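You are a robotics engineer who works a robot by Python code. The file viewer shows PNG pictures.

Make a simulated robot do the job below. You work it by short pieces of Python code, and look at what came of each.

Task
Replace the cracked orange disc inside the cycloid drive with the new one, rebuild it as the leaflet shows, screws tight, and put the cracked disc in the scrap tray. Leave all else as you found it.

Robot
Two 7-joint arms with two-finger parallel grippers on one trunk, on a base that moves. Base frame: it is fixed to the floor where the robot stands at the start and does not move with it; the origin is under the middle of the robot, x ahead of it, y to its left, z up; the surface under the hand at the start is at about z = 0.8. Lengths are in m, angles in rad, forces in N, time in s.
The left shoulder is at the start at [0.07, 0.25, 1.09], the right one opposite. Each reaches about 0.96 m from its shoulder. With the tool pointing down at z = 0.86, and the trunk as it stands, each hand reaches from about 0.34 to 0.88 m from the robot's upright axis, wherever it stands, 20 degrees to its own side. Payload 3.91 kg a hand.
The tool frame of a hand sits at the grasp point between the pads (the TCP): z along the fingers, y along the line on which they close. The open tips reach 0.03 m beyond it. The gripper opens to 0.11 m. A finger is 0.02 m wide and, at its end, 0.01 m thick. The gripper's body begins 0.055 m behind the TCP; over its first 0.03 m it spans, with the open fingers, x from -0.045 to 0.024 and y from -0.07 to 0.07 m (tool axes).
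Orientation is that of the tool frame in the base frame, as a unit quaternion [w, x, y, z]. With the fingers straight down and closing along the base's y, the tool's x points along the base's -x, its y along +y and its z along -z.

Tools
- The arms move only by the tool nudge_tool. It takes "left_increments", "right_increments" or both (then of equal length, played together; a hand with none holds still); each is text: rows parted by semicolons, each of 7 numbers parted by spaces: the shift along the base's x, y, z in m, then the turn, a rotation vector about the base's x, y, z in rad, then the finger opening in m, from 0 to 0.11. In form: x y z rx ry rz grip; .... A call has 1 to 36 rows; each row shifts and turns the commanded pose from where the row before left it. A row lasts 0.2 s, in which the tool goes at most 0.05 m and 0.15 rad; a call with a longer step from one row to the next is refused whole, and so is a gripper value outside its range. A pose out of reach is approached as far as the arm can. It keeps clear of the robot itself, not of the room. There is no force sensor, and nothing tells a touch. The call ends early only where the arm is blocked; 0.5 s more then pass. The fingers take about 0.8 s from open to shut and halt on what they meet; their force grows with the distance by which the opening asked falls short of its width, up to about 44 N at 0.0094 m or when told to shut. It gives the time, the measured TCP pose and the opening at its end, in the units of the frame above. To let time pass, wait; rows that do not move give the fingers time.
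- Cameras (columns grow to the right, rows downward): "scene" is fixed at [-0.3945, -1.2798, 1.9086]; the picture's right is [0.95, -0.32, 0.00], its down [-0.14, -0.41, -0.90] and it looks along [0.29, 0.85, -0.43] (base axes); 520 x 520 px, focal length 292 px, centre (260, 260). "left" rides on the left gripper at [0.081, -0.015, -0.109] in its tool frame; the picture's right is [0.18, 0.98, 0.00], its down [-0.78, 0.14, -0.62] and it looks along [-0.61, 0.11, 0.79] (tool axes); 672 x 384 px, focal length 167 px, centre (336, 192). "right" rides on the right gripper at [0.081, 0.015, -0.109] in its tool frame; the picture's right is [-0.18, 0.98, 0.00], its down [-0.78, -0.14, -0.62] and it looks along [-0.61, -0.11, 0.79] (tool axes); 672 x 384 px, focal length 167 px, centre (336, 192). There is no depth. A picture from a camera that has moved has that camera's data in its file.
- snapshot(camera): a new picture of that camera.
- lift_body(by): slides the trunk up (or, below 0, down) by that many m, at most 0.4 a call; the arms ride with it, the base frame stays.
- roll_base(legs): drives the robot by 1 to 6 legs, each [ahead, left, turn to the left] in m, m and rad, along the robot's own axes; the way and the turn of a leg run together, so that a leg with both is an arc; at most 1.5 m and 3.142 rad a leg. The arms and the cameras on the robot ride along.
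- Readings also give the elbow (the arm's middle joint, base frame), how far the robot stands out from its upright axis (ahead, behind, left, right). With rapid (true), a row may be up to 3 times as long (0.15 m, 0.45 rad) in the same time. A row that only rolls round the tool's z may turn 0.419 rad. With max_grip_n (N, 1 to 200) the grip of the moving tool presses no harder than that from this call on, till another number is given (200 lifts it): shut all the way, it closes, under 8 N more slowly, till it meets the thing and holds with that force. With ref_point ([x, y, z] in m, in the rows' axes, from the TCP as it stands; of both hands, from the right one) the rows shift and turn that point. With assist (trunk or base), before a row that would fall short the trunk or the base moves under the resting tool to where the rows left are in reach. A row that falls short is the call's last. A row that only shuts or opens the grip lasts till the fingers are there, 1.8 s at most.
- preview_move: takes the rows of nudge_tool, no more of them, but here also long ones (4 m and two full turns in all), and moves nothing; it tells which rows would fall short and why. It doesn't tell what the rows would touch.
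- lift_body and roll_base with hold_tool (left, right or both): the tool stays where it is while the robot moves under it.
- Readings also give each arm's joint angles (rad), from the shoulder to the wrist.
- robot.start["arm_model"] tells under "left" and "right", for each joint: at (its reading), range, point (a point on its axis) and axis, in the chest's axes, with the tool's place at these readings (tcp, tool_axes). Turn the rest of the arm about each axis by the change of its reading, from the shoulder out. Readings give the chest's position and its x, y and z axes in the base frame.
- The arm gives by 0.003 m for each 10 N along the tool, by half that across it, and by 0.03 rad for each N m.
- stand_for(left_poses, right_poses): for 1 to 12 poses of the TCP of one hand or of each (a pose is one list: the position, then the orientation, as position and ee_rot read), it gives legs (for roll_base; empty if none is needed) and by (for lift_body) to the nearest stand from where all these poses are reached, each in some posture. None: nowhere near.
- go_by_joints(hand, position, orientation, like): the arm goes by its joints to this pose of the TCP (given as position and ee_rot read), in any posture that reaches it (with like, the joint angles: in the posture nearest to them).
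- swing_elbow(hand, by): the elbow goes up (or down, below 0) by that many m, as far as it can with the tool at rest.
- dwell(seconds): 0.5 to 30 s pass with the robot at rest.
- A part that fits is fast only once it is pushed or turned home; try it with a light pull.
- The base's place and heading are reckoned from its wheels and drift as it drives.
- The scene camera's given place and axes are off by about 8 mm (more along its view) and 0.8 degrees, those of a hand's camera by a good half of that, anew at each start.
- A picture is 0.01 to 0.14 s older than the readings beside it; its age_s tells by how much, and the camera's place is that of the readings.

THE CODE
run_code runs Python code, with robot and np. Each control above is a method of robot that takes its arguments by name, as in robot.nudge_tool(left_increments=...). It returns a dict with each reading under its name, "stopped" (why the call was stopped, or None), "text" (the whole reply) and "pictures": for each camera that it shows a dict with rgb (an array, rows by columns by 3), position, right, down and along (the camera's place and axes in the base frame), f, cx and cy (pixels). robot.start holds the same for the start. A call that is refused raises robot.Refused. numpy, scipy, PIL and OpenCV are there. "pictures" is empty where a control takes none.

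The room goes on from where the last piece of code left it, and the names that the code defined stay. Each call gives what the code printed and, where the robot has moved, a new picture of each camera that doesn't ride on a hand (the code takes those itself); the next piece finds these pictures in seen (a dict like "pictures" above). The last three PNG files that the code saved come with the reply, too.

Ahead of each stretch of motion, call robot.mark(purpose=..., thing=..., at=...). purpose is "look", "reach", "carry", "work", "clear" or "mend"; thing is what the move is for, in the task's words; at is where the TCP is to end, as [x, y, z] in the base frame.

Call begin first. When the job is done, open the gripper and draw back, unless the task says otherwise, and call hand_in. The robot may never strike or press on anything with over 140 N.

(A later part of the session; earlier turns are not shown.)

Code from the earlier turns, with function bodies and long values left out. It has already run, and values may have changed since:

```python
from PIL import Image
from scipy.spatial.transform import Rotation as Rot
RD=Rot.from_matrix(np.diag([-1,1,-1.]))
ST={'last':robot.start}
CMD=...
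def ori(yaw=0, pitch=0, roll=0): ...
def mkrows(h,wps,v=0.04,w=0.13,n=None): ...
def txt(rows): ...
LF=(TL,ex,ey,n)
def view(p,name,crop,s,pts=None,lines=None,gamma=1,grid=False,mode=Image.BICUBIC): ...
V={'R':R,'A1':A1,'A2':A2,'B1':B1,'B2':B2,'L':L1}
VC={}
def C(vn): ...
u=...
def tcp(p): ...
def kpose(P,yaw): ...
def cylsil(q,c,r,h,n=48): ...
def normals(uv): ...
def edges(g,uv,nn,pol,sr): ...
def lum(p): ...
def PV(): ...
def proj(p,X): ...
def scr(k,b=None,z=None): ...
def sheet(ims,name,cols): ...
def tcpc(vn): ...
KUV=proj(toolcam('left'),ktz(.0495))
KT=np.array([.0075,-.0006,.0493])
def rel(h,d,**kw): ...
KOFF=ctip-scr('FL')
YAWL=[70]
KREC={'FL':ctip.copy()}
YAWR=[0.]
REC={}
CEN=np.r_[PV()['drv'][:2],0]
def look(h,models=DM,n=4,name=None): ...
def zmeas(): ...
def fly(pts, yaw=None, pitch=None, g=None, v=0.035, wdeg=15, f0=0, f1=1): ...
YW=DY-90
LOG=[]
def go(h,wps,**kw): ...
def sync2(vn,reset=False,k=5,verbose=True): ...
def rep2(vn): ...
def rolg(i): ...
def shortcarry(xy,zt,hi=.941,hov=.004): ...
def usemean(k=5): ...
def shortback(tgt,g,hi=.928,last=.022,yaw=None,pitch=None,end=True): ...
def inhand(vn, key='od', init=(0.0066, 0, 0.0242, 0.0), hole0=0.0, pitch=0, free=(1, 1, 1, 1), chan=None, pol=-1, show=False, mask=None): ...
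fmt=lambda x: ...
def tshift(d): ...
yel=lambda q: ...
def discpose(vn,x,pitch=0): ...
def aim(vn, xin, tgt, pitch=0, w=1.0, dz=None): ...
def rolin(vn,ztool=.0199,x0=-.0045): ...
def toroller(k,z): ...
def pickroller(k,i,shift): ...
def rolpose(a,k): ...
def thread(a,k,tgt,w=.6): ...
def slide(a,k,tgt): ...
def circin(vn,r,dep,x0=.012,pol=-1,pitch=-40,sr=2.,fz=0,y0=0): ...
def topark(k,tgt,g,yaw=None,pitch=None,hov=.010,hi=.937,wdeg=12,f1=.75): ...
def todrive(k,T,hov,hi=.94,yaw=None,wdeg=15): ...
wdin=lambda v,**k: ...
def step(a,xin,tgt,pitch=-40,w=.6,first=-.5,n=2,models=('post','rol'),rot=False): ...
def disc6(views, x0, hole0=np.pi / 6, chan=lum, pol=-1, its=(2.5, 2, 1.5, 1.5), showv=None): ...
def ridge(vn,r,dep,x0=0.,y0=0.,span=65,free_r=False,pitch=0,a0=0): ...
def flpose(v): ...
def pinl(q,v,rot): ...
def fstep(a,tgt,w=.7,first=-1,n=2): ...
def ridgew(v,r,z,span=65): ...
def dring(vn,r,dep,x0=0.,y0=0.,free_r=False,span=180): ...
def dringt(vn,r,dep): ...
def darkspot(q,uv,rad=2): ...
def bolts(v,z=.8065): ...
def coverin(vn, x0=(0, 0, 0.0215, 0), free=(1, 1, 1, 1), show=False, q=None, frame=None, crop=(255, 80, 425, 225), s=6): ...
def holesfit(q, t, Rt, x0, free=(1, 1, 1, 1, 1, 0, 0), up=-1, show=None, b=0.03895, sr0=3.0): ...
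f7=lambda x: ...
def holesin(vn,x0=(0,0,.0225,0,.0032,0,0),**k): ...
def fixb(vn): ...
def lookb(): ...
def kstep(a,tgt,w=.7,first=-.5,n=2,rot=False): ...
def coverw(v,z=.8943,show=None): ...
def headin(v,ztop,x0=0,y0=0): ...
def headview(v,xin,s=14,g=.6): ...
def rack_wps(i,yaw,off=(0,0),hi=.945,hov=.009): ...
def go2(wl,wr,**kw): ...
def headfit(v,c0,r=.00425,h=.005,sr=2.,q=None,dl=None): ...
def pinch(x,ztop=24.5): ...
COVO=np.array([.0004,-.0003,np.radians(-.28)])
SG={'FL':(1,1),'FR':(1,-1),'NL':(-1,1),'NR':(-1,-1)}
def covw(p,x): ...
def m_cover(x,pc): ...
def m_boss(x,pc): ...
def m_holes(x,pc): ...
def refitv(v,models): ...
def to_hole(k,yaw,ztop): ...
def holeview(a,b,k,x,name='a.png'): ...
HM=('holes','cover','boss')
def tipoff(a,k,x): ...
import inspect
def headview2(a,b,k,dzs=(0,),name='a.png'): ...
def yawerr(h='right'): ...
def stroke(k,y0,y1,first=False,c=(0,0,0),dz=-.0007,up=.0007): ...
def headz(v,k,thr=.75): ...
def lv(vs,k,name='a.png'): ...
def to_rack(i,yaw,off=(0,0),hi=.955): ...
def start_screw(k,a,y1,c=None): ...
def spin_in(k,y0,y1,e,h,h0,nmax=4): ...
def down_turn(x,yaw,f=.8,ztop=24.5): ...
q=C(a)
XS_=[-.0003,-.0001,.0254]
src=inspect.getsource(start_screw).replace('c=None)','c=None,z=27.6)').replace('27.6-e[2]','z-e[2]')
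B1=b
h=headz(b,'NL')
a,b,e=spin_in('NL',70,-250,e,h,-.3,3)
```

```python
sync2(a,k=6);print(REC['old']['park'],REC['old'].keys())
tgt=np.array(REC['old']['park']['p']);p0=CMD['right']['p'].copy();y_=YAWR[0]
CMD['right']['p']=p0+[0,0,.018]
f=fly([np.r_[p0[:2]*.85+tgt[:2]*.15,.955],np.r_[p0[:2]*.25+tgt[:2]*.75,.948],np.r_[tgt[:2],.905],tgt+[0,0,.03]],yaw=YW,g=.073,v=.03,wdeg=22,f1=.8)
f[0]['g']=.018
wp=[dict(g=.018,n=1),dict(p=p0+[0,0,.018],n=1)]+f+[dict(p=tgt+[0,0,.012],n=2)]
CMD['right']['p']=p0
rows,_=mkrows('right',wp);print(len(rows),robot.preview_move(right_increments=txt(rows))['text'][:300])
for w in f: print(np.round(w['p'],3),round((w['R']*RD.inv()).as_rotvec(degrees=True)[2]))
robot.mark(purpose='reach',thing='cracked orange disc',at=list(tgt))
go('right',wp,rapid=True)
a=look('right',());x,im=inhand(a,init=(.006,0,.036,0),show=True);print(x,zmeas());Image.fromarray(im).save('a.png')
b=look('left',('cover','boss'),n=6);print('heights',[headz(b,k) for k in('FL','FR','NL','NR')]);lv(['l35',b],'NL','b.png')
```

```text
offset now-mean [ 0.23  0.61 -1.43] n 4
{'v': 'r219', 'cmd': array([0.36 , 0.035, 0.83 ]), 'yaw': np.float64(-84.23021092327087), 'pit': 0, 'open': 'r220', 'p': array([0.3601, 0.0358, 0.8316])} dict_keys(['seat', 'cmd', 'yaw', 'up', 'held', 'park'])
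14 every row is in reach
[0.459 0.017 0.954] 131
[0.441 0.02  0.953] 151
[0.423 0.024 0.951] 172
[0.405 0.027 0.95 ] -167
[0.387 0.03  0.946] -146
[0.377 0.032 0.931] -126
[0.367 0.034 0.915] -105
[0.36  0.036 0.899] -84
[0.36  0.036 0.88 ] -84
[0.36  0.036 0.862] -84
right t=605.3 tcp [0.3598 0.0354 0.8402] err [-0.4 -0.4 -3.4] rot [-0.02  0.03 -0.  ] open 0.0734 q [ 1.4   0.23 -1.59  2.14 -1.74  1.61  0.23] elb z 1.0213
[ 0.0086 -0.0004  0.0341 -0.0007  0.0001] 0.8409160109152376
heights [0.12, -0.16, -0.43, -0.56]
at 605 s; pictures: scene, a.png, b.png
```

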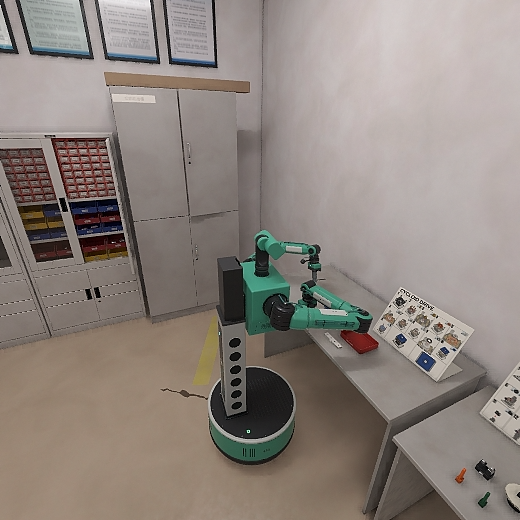

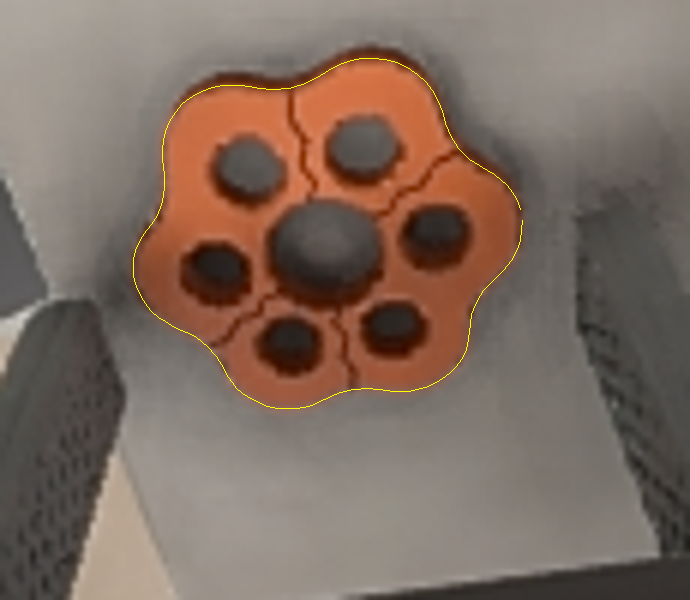

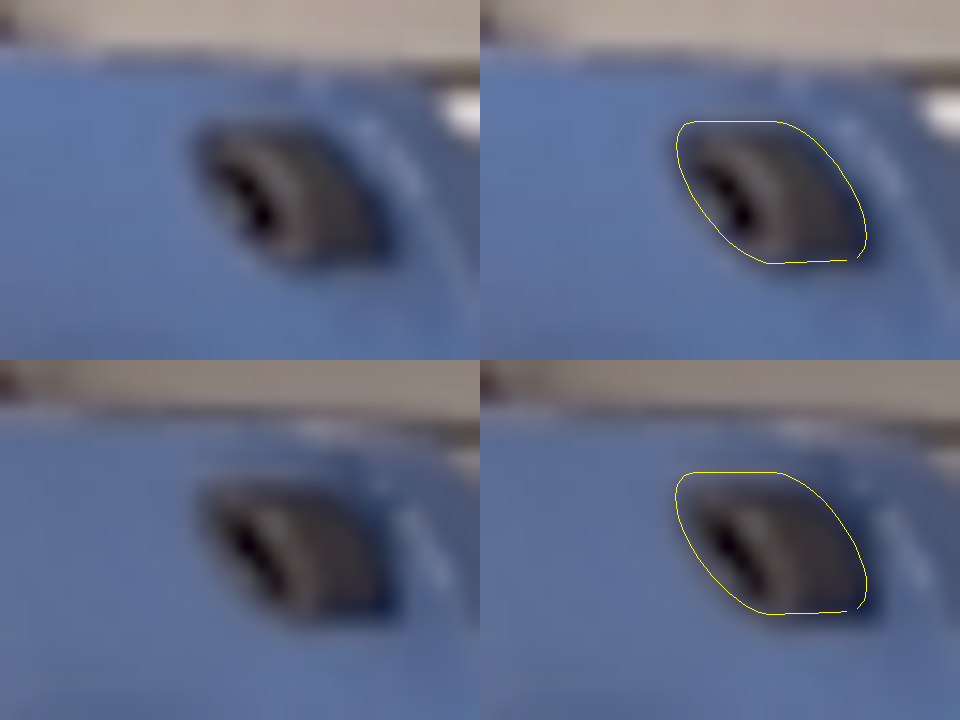

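```python
go('right',[rel('right',tshift([2.0,-.4,5]),n=1),rel('right',tshift([2.0,-.4,9.0]),n=1),dict(g=.056,n=1),dict(n=2)])
a=look('right',());x,im=inhand(a,init=(.006,0,.025,0),show=True);print(x,zmeas(),ST['move']['right_opening']);Image.fromarray(im).save('a.png')
print(COVO,PV().keys(),PV().get('cov')); print(KREC,KOFF,KT,KUV)
```

```text
right t=606.8 tcp [0.3593 0.036  0.8325] err [-0.2 -1.8 -2.1] rot [-0.03 -0.1   0.  ] open 0.0606 q [ 1.39  0.23 -1.6   2.13 -1.76  1.6   0.23] elb z 1.0149
[ 0.0063 -0.0001  0.0253  0.0007  0.0002] 0.8330622746634861 0.0606
[ 0.0004 -0.0003 -0.0049] dict_keys(['calleft', 'calright', 'tp', 'drv', 'cov', 'boss', 'disc', 'dil', 'vA1', 'vA2', 'vB1', 'vB2', 'vF1', 'vF2', 'vH1', 'vK0', 'vL', 'vR', 'vW1', 'vW2', 'vl1', 'vr2', 'vl3', 'vr4', 'vl5', 'vr6', 'vl7', 'vr8', 'vl9', 'vr10', 'vl11', 'vr12', 'vl13', 'vr14', 'vl15', 'vr16', 'vl17', 'vr18', 'vl19', 'vr20', 'vl21', 'vr22', 'vl23', 'vr24', 'vl25', 'vr26', 'vl27', 'vr28', 'vl29', 'vr30', 'vl31', 'vr32', 'vl33', 'vr34', 'vl35', 'vr36', 'vl37', 'vr38', 'vl39', 'vr40', 'vl41', 'vl42', 'vr43', 'vl44', 'vr45', 'vl46', 'vr47', 'vl48', 'vr49', 'vr50', 'vr51', 'vr52', 'vr53', 'vl54', 'vr55', 'vl56', 'vr57', 'vl58', 'vr59', 'vl60', 'vr61', 'vl62', 'rack', 'vr63', 'vr64', 'vr66', 'vr68', 'vl69', 'vr70', 'vr71', 'vr72', 'vr73', 'vr74', 'vr75', 'vl76', 'vr77', 'vl78', 'vr79', 'vr80', 'vr81', 'vr82', 'vr83', 'vl84', 'vr85', 'vr86', 'vr87', 'vr88', 'vl89', 'vr90', 'vr91', 'vr92', 'vr93', 'vr94', 'vr95', 'vl96', 'vr97', 'vr98', 'vl99', 'vr100', 'vr101', 'vr102', 'vr103', 'vl104', 'vr105', 'vr106', 'vr107', 'vr108', 'vr109', 'vr110', 'vl111', 'vr112', 'vr113', 'vr114', 'vr115', 'vr116', 'vr117', 'vr118', 'vr119', 'vr120', 'vl121', 'vr122', 'vr123', 'vl124', 'post', 'rol', 'vl128', 'vl130', 'vl137',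 'vr127', 'vr129', 'vr135', 'vr136', 'vr138', 'vl139', 'vr140', 'vl141', 'vr142', 'vl143', 'vr144', 'vl145', 'vr148', 'vl149', 'vr150', 'vl151', 'vr152', 'vl153', 'vr154', 'vl155', 'vr156', 'vl157', 'vr160', 'vl161', 'wd', 'prof', 'vr162', 'vl163', 'vr164', 'vl165', 'vr166', 'vl167', 'vr168', 'vl169', 'vr173', 'vl174', 'od', 'vr175', 'vr176', 'vl177', 'vr178', 'vl179', 'vr183', 'vl184', 'vr185', 'vr186', 'vl187', 'vr188', 'vl189', 'vr193', 'vl194', 'vr195', 'vr196', 'vl197', 'vr198', 'vl199', 'vr203', 'vr204', 'vr205', 'vl206', 'vr207', 'vl208', 'vr211', 'vl212', 'vr213', 'vr214', 'vl215', 'vr216', 'vl217', 'vr221', 'vr224', 'vl225', 'vr226', 'vr227', 'vr228', 'vr229', 'vl230', 'vr231', 'vr233', 'vr234', 'vl235', 'vr236', 'vr237', 'vr239', 'vr240', 'vl241', 'vr242', 'vr243', 'vr247', 'vl248', 'vr249', 'vr250', 'vr251', 'vl252', 'vr256', 'vl257', 'vr258', 'vr259', 'vr260', 'vr261', 'vl262', 'vr266', 'vl267', 'vr268', 'vr269', 'vl270', 'vr271', 'vl272', 'vr273', 'vl274', 'vr275', 'vl276', 'vr280', 'vl281', 'vr282', 'vl283', 'vr284', 'vr285', 'vr286', 'vl287', 'vr291', 'vl292', 'vr293', 'vl294', 'vr295', 'vr296', 'vr297', 'vl298', 'vr302', 'vl303', 'vl305', 'vl308', 'vl311', 'vl313', 'vr314', 'vr315', 'vr316', 'vk9b', 'vr317', 'vl318', 'vr319', 'vl320', 'vr321', 'vl322', 'vr323', 'vl324', 'vr325', 'vl326', 'vr327', 'vl328', 'vr329', 'vl330', 'vr331', 'vr332', 'vl333', 'vr334', 'vl335', 'vr336', 'vl337', 'vr338', 'vr339', 'vr340', 'vl341', 'vr342', 'vl343', 'vr344', 'vl345', 'vr346', 'vl347', 'vr348', 'vl349', 'vr350', 'vl351', 'vr352', 'vl353', 'vr354', 'vr355', 'vr356', 'vl357', 'vr358', 'vl359', 'vr360', 'vl361', 'vr362', 'vl363', 'vr364', 'vl365', 'vr366', 'vl367', 'vr368', 'vl369', 'vr370', 'vr371', 'vr372', 'vl373', 'vr374', 'vl375', 'vr376', 'vl377', 'vr378', 'vl379',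 'vr380', 'vl381', 'vr382', 'vl383', 'vr384', 'vl385', 'vl387']) [0.8942 0.0469 0.0092 0.0073]
{'FL': array([0.5553, 0.0228, 0.8947]), 'NL': array([0.4769, 0.0152, 0.8946]), 'NR': array([ 0.4847, -0.0622,  0.8947]), 'FR': array([ 0.563 , -0.0556,  0.8949])} [ 0.0025  0.0024 -0.0029] [ 0.0075 -0.0006  0.0493] [334.2039 157.3264]
at 607 s; pictures: scene, a.png
```

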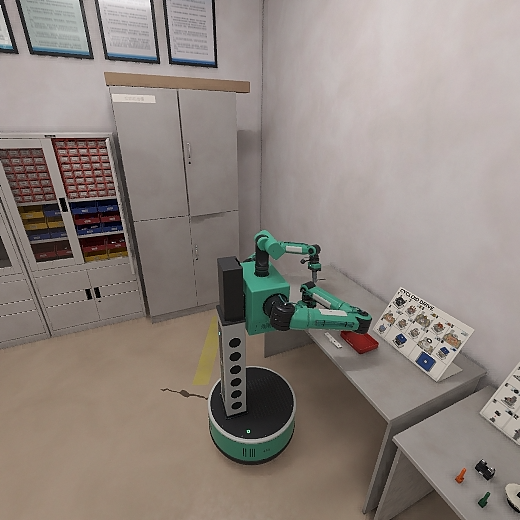

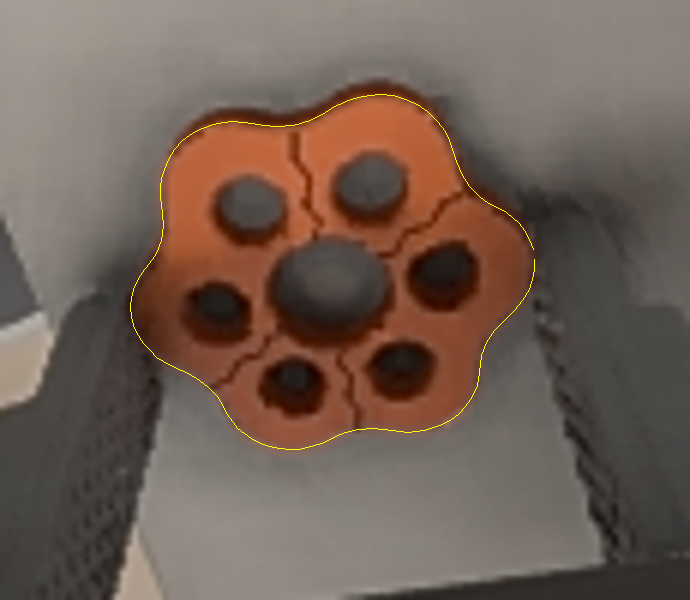

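```python
ROBS=np.array([.52,-.285,.99]);robot.mark(purpose='carry',thing='cracked orange disc',at=list(ROBS))
p0=CMD['right']['p'].copy();CMD['right']['p']=p0+[0,0,.02]
wp=[dict(p=p0+[0,0,.02],n=1)]+fly([[.36,.02,.91],[.38,-.06,.96],[.45,-.2,.985],ROBS],yaw=0,v=.04,wdeg=14,f0=.15)
CMD['right']['p']=p0;go('right',wp,rapid=True)
a=look('right',('cover','boss'),n=8);print(inhand(a,init=(.006,0,.025,0)),ST['move']['right_opening'],VC[a])
q=C(a);u=proj(q,np.r_[CEN,.895]).astype(int)
Image.fromarray(np.array(view(q,None,(u[0]-70,u[1]-60,u[0]+70,u[1]+60),8,gamma=.7,lines=[cylsil(q,scr(k),.00425,.005) for k in SG]))).save('a.png');Image.fromarray(V[a]['rgb'].astype('uint8')).save('b.png')
```

```text
right t=610.4 tcp [ 0.5203 -0.2875  0.9902] err [ 0.3 -2.5  0.2] rot [-0.19  0.05  0.1 ] open 0.0606 q [ 1.55  1.   -1.29  1.98 -1.48  1.81 -2.15] elb z 1.0921
[ 0.0065  0.      0.0249  0.0049 -0.    ] 0.0606 [ 0.0001 -0.0001 -0.     -0.0003 -0.     -0.0002]
Traceback (most recent call last):
  File "code234", line 6, in <module>
    q=C(a);u=proj(q,np.r_[CEN,.895]).astype(int)
             ~~~~^^^^^^^^^^^^^^^^^^^
  File "code32", line 3, in proj
    d=np.array(X)-p['position'];z=d@p['along'];a=(d@p['right'])/z;b=(d@p['down'])/z
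      ~~~~~~~~~~~^~~~~~~~~~~~~~
ValueError: operands could not be broadcast together with shapes (4,) (3,)
at 610 s; pictures: scene
```

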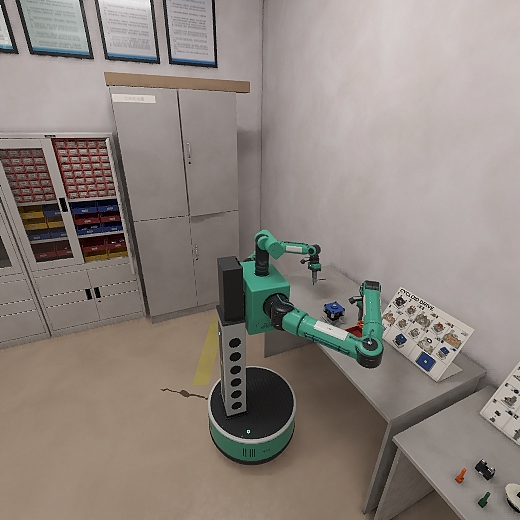

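```python
q=C(a);u=proj(q,np.r_[CEN[:2],.895]).astype(int)
Image.fromarray(np.array(view(q,None,(u[0]-70,u[1]-60,u[0]+70,u[1]+60),8,gamma=.7,lines=[cylsil(q,scr(k),.00425,.005) for k in SG]))).save('a.png');Image.fromarray(np.clip(V[a]['rgb'],0,255).astype('uint8')).save('b.png')
def head3(vs,k,c0=None,free=(1,1,1)):
    c=scr(k).copy() if c0 is None else c0.copy()
    for s_ in(2.5,1.5,1.3):
        A=[];D=[];W=[]
        for v in vs:
            q=C(v);g=lum(q);uv=cylsil(q,c,.00425,.005);nn=normals(uv);d,w=edges(g,uv,nn,1,s_);up=proj(q,c+[0,0,.001])-proj(q,c);up/=np.linalg.norm(up)
            m=nn@up>-.3;w=np.maximum(np.minimum(w,np.percentile(w[m],70)),0)*m;w/=w.max()
            J=np.stack([proj(q,c+e*1e-3)-proj(q,c) for e in np.eye(3)],1);A.append(np.c_[nn@J,np.ones(len(nn))]);D.append(d);W.append(w)
        A=np.vstack(A);D=np.hstack(D);W=np.hstack(W);ww=W
        for i in range(6):
            dx=np.linalg.solve(A.T@(A*ww[:,None])+np.diag([1e-2 if f else 1e6 for f in free]+[1.]),A.T@(ww*D));ww=W/(1+((D-A@dx)/.4)**2)
        c+=dx[:3]*1e-3
    return np.r_[(c-scr(k))*1e3,dx[3]].round(2)
AOBS=a;BL=b
for k in SG: print(k,head3([a,b],k))
OLD=[v for v in V if v.startswith('r') and v[1:].isdigit() and int(v[1:])<36 and np.linalg.norm(tcp(V[v])[0]-ROBS)<.02];print(OLD)
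```

```text
FL [ 0.23  0.67 -0.44  0.41]
FR [ 0.45  0.49 -0.5   0.33]
NL [ 0.42  1.09 -0.67  0.2 ]
NR [ 0.89  0.98 -0.25 -0.19]
['r2', 'r4', 'r6', 'r8', 'r10', 'r12', 'r14', 'r16', 'r18', 'r20', 'r22', 'r24', 'r26', 'r28', 'r30']
at 610 s; pictures: a.png, b.png
```

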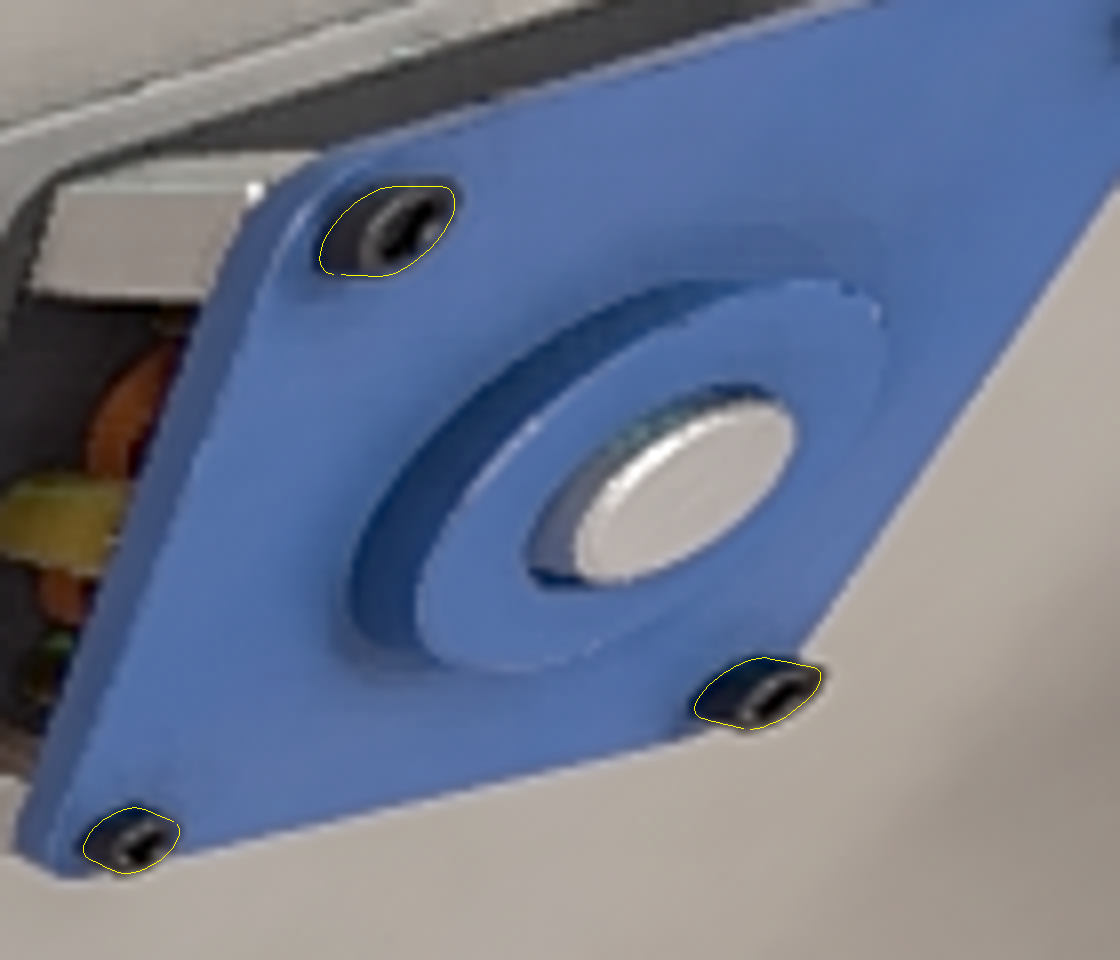

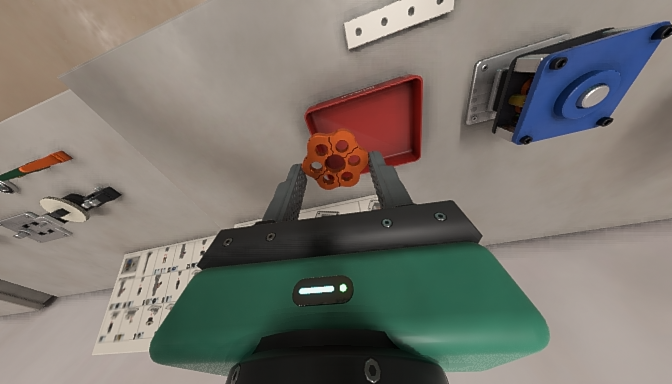

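```python
for k in SG: print(k,'old',head3(['r30','l35'],k),head3(['r2','l35'],k),'new',head3([AOBS,BL],k))
ims=[]
for v in('r2',AOBS):
    q=C(v);u=proj(q,np.r_[CEN[:2],.895]).astype(int);ims.append(np.array(view(q,None,(u[0]-125,u[1]-75,u[0]+95,u[1]+60),5,gamma=.7)))
sheet(ims,'a.png',1)
for v in ['l1','l3','l5','l7','l9','l11','l13','l15','l17','l19','l21','l23','l25','l27','l29']:
    t,Rt=tcpc(v);tip=t+Rt.apply(KT);k=min(SG,key=lambda k:np.linalg.norm(scr(k)-tip));print(v,V[v]['read']['t'],k,np.round((tip-scr(k))*1e3,1),round((Rt*RD.inv()).as_rotvec(degrees=True)[2],1))
```

```text
FL old [ 0.26 -0.15 -0.2   0.36] [ 0.37 -0.58 -0.47  0.31] new [ 0.23  0.67 -0.44  0.41]
FR old [ 0.49  0.08 -0.56  0.36] [ 0.48 -0.26 -0.8   0.4 ] new [ 0.45  0.49 -0.5   0.33]
NL old [ 0.28 -0.24 -0.43  0.4 ] [ 0.34 -0.41 -0.51  0.4 ] new [ 0.42  1.09 -0.67  0.2 ]
NR old [ 0.47  0.   -0.36  0.4 ] [ 0.38 -0.04 -0.42  0.46] new [ 0.89  0.98 -0.25 -0.19]
l1 33.7 FL [-0.2 -1.2  2.1] -169.9
l3 34.6 FL [-1.2 -0.6 -3. ] -169.8
l5 35.9 FL [-0.5  0.1 -3. ] -145.3
l7 37.6 FL [-0.1  0.2 -3.1] -90.0
l9 42.1 FL [ 0.2 -0.2 -2.6] 70.0
l11 45.6 NL [ 2.1 -0.1  1.9] -112.0
l13 46.6 NL [ 0.3 -0.6 -3.8] -112.0
l15 50.0 NL [ 0.  -0.8 -2.1] 7.8
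l17 52.8 NR [ 0.6 -0.   2.1] -111.9
l19 53.9 NR [ 0.3 -1.1 -2.4] -111.9
l21 57.2 NR [ 0.9 -0.4 -2.9] 7.8
l23 59.9 FR [0.5 0.8 2.6] -112.0
l25 60.6 FR [0.7 0.4 0.2] -111.9
l27 62.6 FR [ 0.7 -1.1 -3.5] -56.1
l29 65.2 FR [ 0.7 -0.8 -1.8] 31.9
at 610 s; pictures: a.png
```

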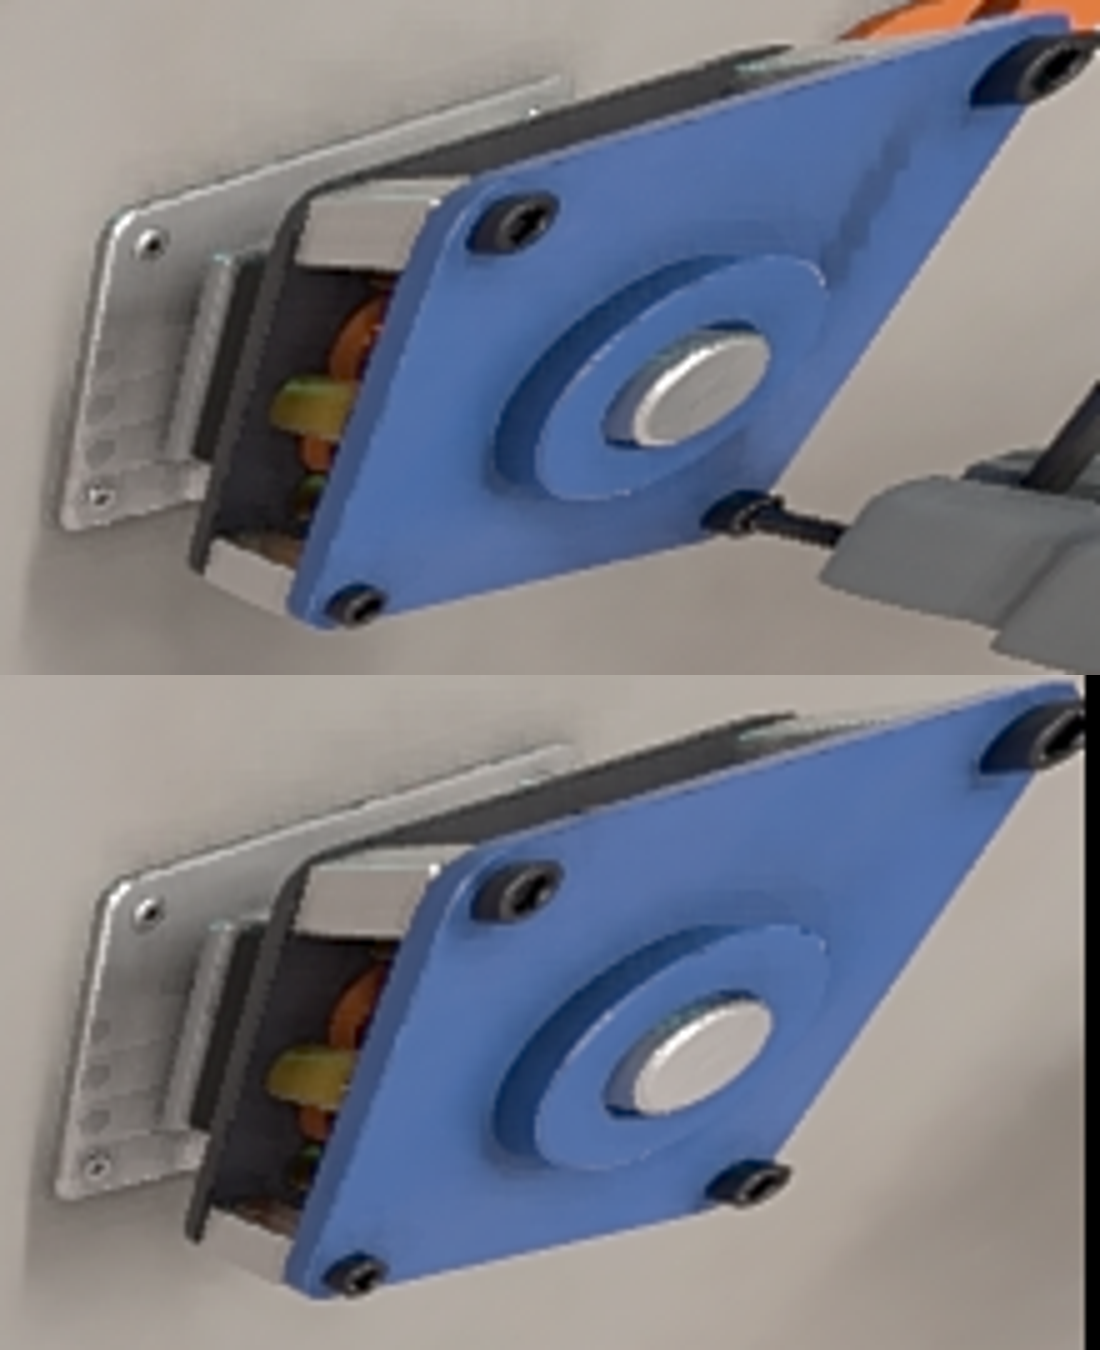

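```python
COVO[0]=.0002;COVO[1]=-.0012;COVO[2]=-.0036
import glob,os
print([k for k in V if not (k[0] in 'lr' and k[1:].isdigit())]);print(os.getcwd(),sorted(glob.glob('*.png')));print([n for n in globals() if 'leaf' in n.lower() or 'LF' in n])
```

```text
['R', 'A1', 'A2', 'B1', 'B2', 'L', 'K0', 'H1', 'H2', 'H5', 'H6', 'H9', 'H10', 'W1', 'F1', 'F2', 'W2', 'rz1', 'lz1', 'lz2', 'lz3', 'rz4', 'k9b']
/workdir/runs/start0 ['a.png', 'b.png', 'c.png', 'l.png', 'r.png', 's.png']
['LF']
at 610 s; pictures: none, as the robot has not moved
```

```python
print(type(LF),LF if not hasattr(LF,'shape') else LF.shape)
ims=[np.clip(V[v]['rgb'],0,255).astype('uint8') for v in['R','A1','A2','B1','B2','L','K0','H1','W1','F1','F2','W2']]
sheet(ims,'a.png',3)
```

```text
<class 'tuple'> (array([ 0.8424, -0.1593,  1.0622]), array([ 0.0486, -0.9988, -0.    ]), array([-0.5002, -0.0497, -0.8645]), array([-0.8637, -0.042 ,  0.5022]))
at 610 s; pictures: none, as the robot has not moved
```

View /workdir/runs/start0/a.png

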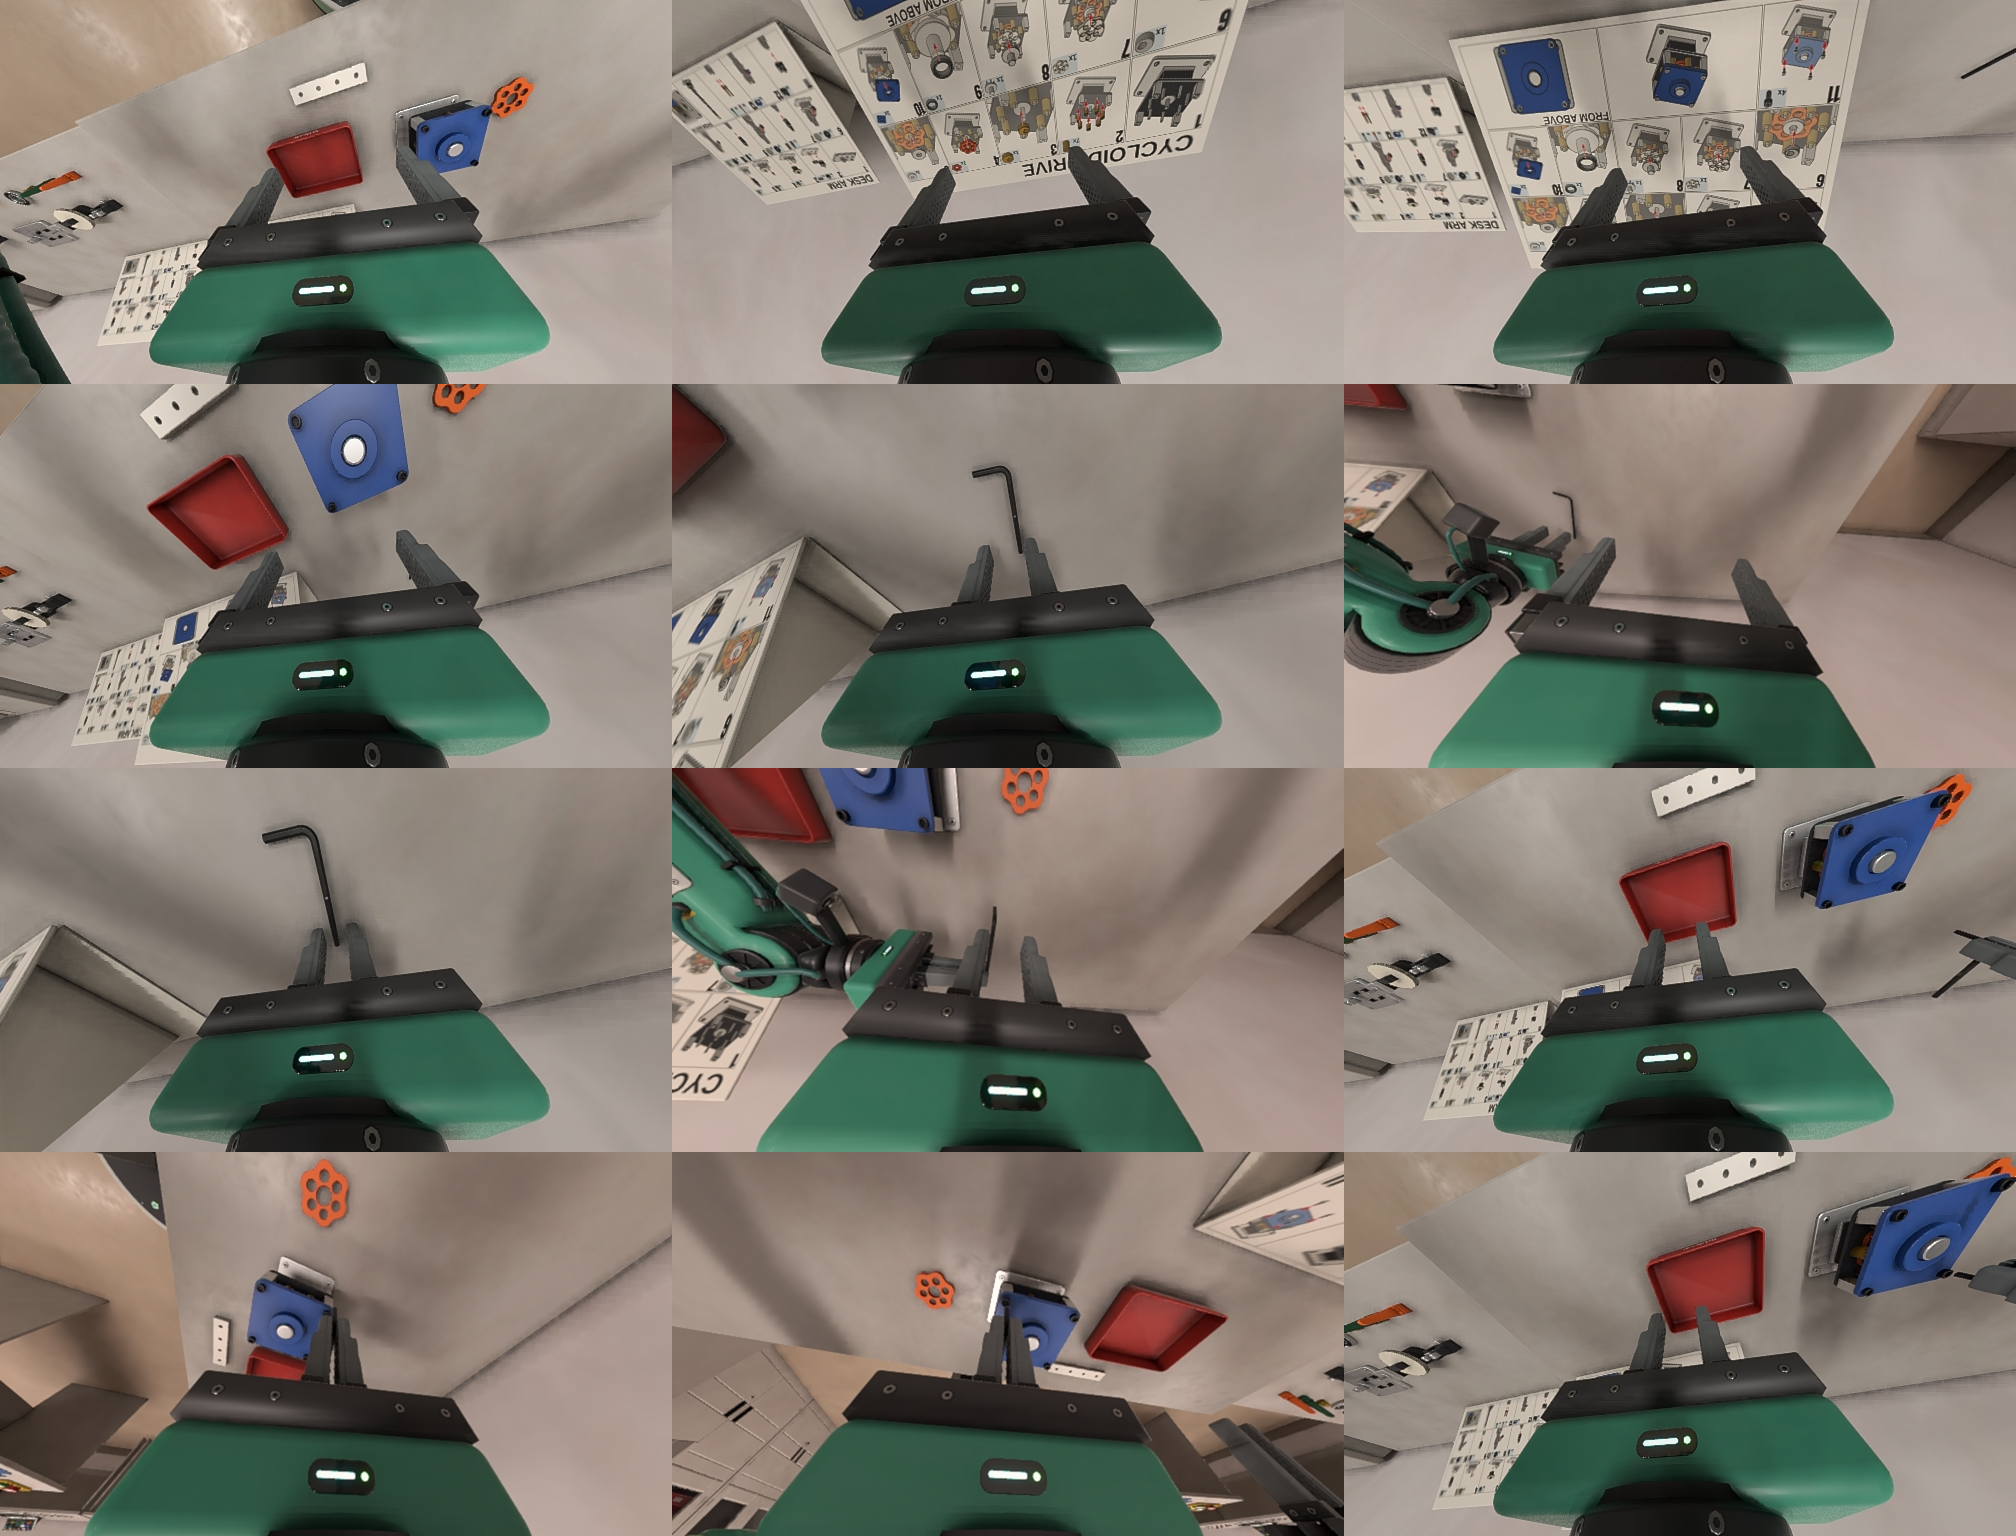

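```python
for v in ['l1','l3','l5','l7','l9','l13','l15','l19','l21','l25','l27','l29',BL]:
    r=V[v]['read'];print(v,r['t'],r['left_opening'],np.round(r['left_joint angles'],3))
b=look('left',('cover','boss'),n=8)
sheet([np.array(view(V[v],None,(306,130,366,200),9,gamma=.6,pts=[KUV])) for v in('l35',b)],'a.png',2);print(CMD['left'],tcpc(b)[0],ST['left'][0])
print([ (round(l['t'],1),np.round(l['d']*1e3,1).tolist()) for l in LOG if l['h']=='left'][-8:])
```

```text
l1 33.7 0.0043 [ 1.576  0.37  -1.436  1.742  1.597 -1.7   -1.59 ]
l3 34.6 0.0043 [ 1.567  0.372 -1.44   1.742  1.592 -1.695 -1.593]
l5 35.9 0.0043 [ 1.564  0.365 -1.447  1.731  1.588 -1.691 -1.164]
l7 37.6 0.0043 [ 1.555  0.354 -1.443  1.709  1.578 -1.691 -0.215]
l9 42.1 0.0043 [ 1.557  0.389 -1.443  1.73   1.578 -1.684  2.562]
l13 46.6 0.0043 [ 1.538  0.363 -1.41   1.941  1.595 -1.719 -0.377]
l15 50.0 0.0043 [ 1.55   0.386 -1.421  1.93   1.599 -1.705  1.682]
l19 53.9 0.0043 [ 1.538  0.168 -1.419  1.772  1.566 -1.719 -0.353]
l21 57.2 0.0043 [ 1.527  0.194 -1.417  1.772  1.553 -1.709  1.709]
l25 60.6 0.0043 [ 1.548  0.164 -1.424  1.559  1.538 -1.712 -0.564]
l27 62.6 0.0043 [ 1.538  0.157 -1.428  1.532  1.531 -1.71   0.391]
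l29 65.2 0.0043 [ 1.517  0.18  -1.398  1.552  1.51  -1.731  1.922]
l387 605.3 0.0043 [ 1.503  1.023 -1.333  1.998  1.768 -1.541  0.932]
{'p': array([0.52 , 0.245, 0.955]), 'R': Rotation.from_matrix(array([[-0.9986,  0.0506, -0.0135],
                            [ 0.0523,  0.9646, -0.2585],
                            [ 0.    , -0.2588, -0.9659]])), 'g': 0} [0.5174 0.242  0.9565] [0.4697 0.2511 0.9864]
[(363.2, [0.0, 70.0, 0.0]), (461.7, [0.0, -70.0, 0.0])]
at 610 s; pictures: a.png
```

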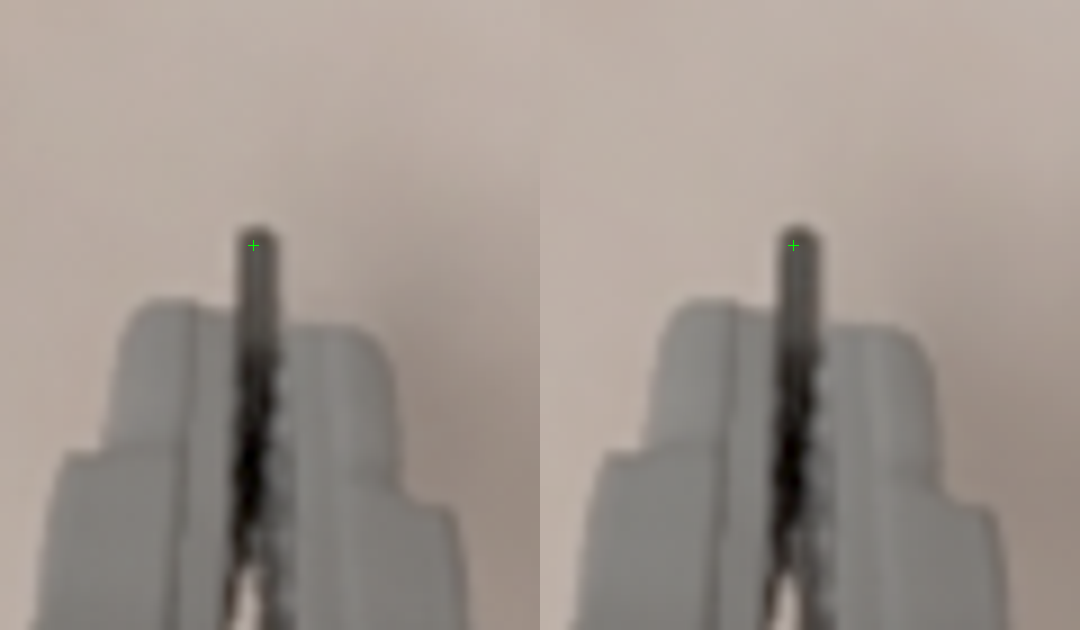

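```python
from scipy.spatial.transform import Slerp
def keyrel(k,show=True,name='a.png',n=4):
    a=look('left',('cover','boss'),n=n);b=look('right',('cover','boss'),n=n)
    t,Rt=tcpc(a);tip=t+Rt.apply(KT)
    print(a,b,'vc',np.round(VC.get(a,np.zeros(6))*1e3,1),'tip-screw by left',np.round((tip-scr(k))*1e3,2))
    qa,qb=C(a),C(b);u0=proj(qb,scr(k)).astype(int);ims=[]
    for l in(0,1):
        ims.append(np.array(view(qa,None,(314,140,354,174),14,gamma=.55,pts=[proj(qa,scr(k)),KUV] if l else None,lines=[cylsil(qa,scr(k),.0045,.005)] if l else None)))
        ims.append(np.array(view(qb,None,(u0[0]-16,u0[1]-17,u0[0]+24,u0[1]+17),14,gamma=.6,pts=[proj(qb,scr(k)),proj(qb,tip)] if l else None,lines=[cylsil(qb,scr(k),.0045,.005),cylsil(qb,tip+[0,0,.018],.0022,.018)] if l else None)))
    if show: sheet(ims,name,2)
    return tip-scr(k)
k='FL';yaw=60;P1=scr(k)+KOFF+[0,0,.0006]
R0=CMD['left']['R'];c0=CMD['left']['p']+R0.apply(KT);sl=Slerp([0,1],Rot.concatenate([R0,ori(yaw)]));n=7;wp=[]
for i in range(1,n+1):
    f=i/n;R_=sl(min(1,f*1.1));c=c0+(P1+[0,0,.012]-c0)*f+[0,0,.02*np.sin(np.pi*f)];wp.append(dict(p=c-R_.apply(KT),R=R_,n=1))
wp+=[dict(**kpose(P1+[0,0,.0028],yaw),n=2),dict(n=1)]
rows,_=mkrows('left',wp+[dict(**kpose(P1,yaw-20*j),n=1) for j in range(1,13)]);print(robot.preview_move(left_increments=txt(rows))['text'][:300])
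robot.mark(purpose='reach',thing='cover screw (hex key)',at=list(kpose(scr(k),yaw)['p']))
go('left',wp,rapid=True);YAWL[0]=yaw;d=keyrel(k)
```

```text
every row is in reach
left t=613.4 tcp [0.5567 0.0293 0.9509] err [-1.4 -1.2  0.9] rot [ 0.12 -0.1  -0.33] open 0.0043 q [ 1.64  0.39 -1.51  1.72  1.64 -1.64  2.38] elb z 1.1155
l391 r392 vc [-0.7  0.1  0.7  0.1  0.1 -0.4] tip-screw by left [0.53 1.49 2.03]
at 613 s; pictures: scene, a.png
```

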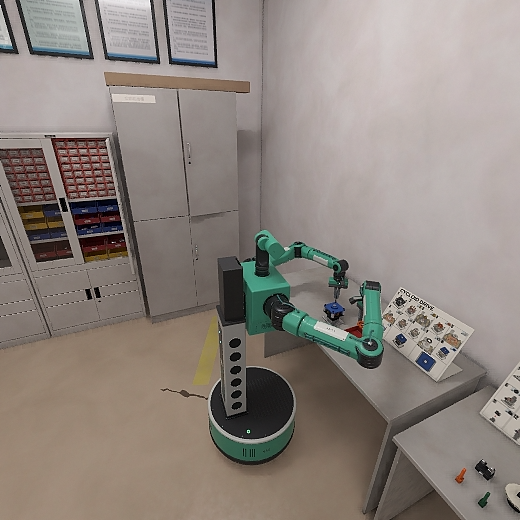

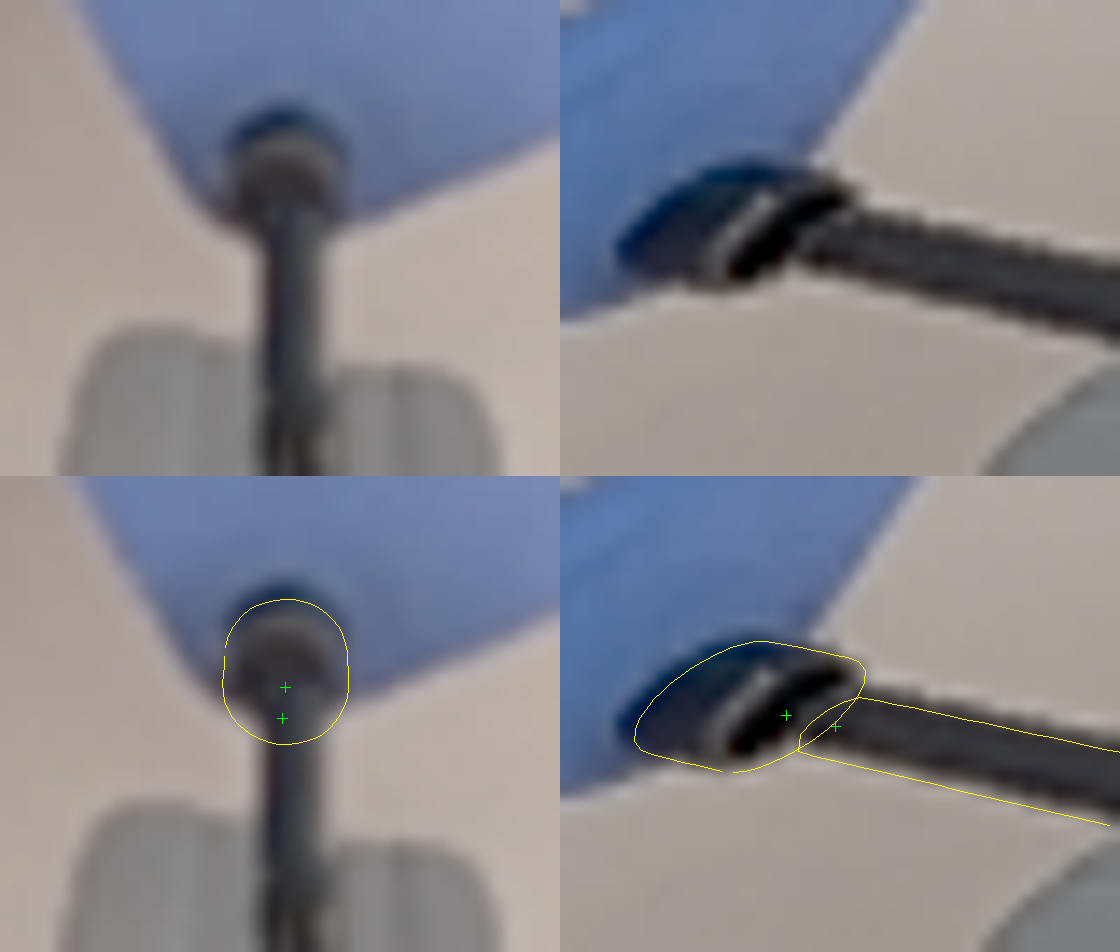

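```python
def key_in(k,d,tgt=(.3,-.3),f=.9,zin=-3.4):
    c=(np.array(tgt)-d[:2]*1e3)*f;dz=zin-d[2]*1e3
    go('left',[rel('left',[c[0],c[1],-.6],n=1),dict(n=1),rel('left',[c[0],c[1],dz],n=2),dict(n=1)]);return keyrel(k)
d=key_in(k,d)
```

```text
left t=614.4 tcp [0.5559 0.0276 0.9495] err [-1.9 -1.3  4.9] rot [ 0.05 -0.14  0.13] open 0.0043 q [ 1.63  0.39 -1.51  1.72  1.63 -1.64  2.39] elb z 1.1146
l393 r394 vc [-0.3 -0.7  0.3  0.   0.  -0.3] tip-screw by left [ 0.27 -1.11  0.23]
at 614 s; pictures: scene, a.png
```

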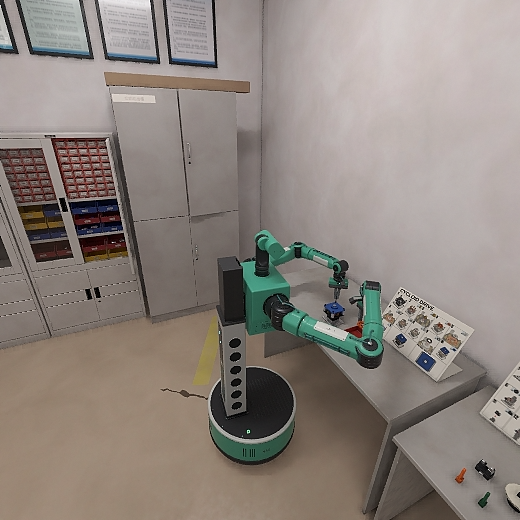

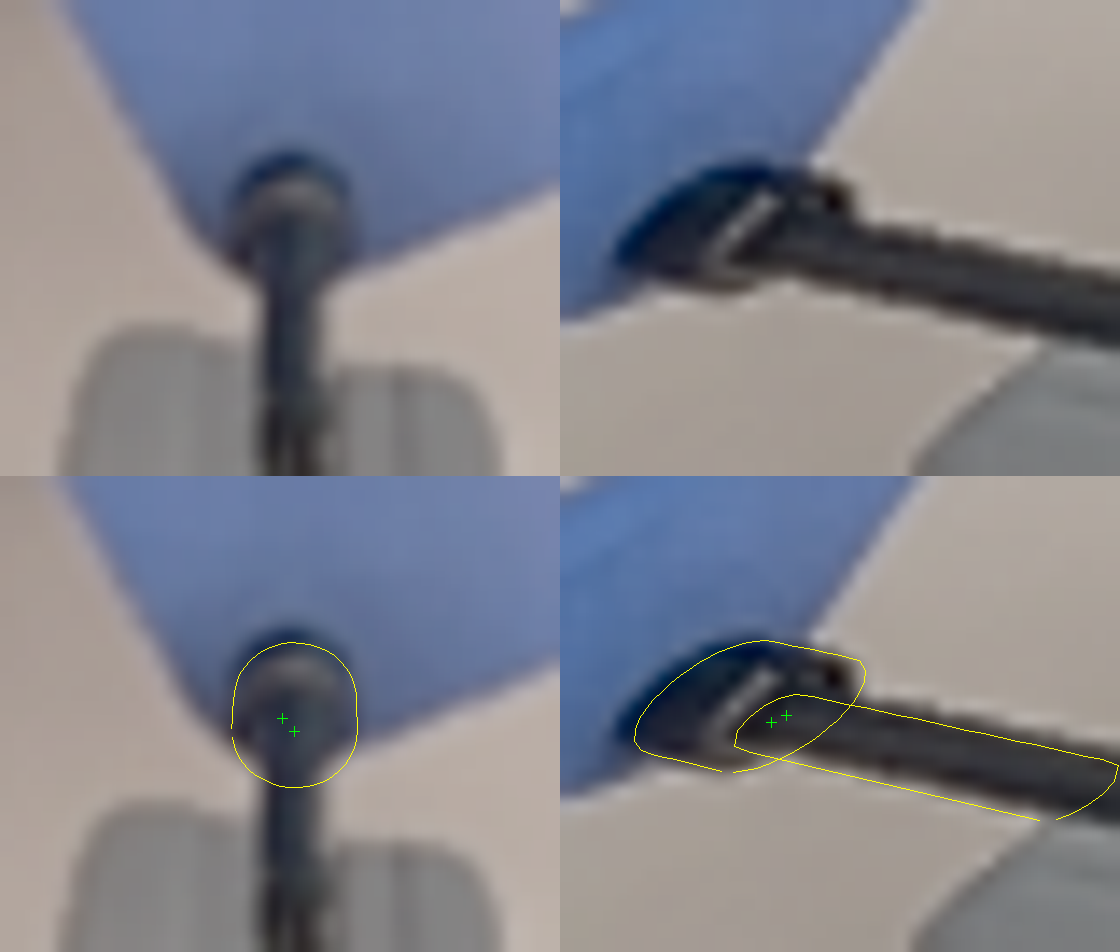

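```python
def key_turn(k,deg,c=(0,0,0),step=8.,show=False):
    P=CMD['left']['p']+CMD['left']['R'].apply(KT);y0=YAWL[0];m=int(np.ceil(abs(deg)/step))
    go('left',[dict(**kpose(P+np.array(c)*1e-3*min(1,2*j/m),y0+deg*j/m),n=1) for j in range(1,m+1)],quiet=True,**({'rapid':True} if step>8.5 else {}));YAWL[0]=y0+deg
    a=look('left',('cover','boss'),n=2);t,Rt=tcpc(a);d=t+Rt.apply(KT)-scr(k);r=ST['move']
    ye=(tcp(V[a])[1]*CMD['left']['R'].inv()).as_rotvec(degrees=True)
    print(a,'t',r['t'],'yaw',YAWL[0],'tip',np.round(d*1e3,1),'zerr',round((r['left_position'][2]-CMD['left']['p'][2])*1e3,1),'lag',yawerr('left'),ye.round(2),'open',r['left_opening'],'q7',r['left_joint angles'][6])
    return d,ye[2],r['left_opening'],a
robot.mark(purpose='work',thing='cover screw (tighten with hex key)',at=list(kpose(scr(k)-[0,0,.003],40)['p']))
d,lag,o,a=key_turn(k,-22,(0,.6,0))
if lag<.5 and o<.0046: d,lag,o,a=key_turn(k,-20,(0,0,0))
keyrel(k);
```

```text
l395 t 615.4 yaw 38 tip [ 0.4 -1.4  0.3] zerr 5.6 lag [-0.07 -0.15  0.07] [-0.01 -0.14 -0.09] open 0.0043 q7 2.0
l396 t 616.4 yaw 18 tip [ 0.2 -1.2  0.1] zerr 5.1 lag [-0.05  0.34  0.06] [-0.25  0.19  0.11] open 0.0043 q7 1.646
l397 r398 vc [-0.  -1.4  0.9 -0.3 -0.1 -0.5] tip-screw by left [ 0.24 -1.21  0.06]
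at 616 s; pictures: scene, a.png
```

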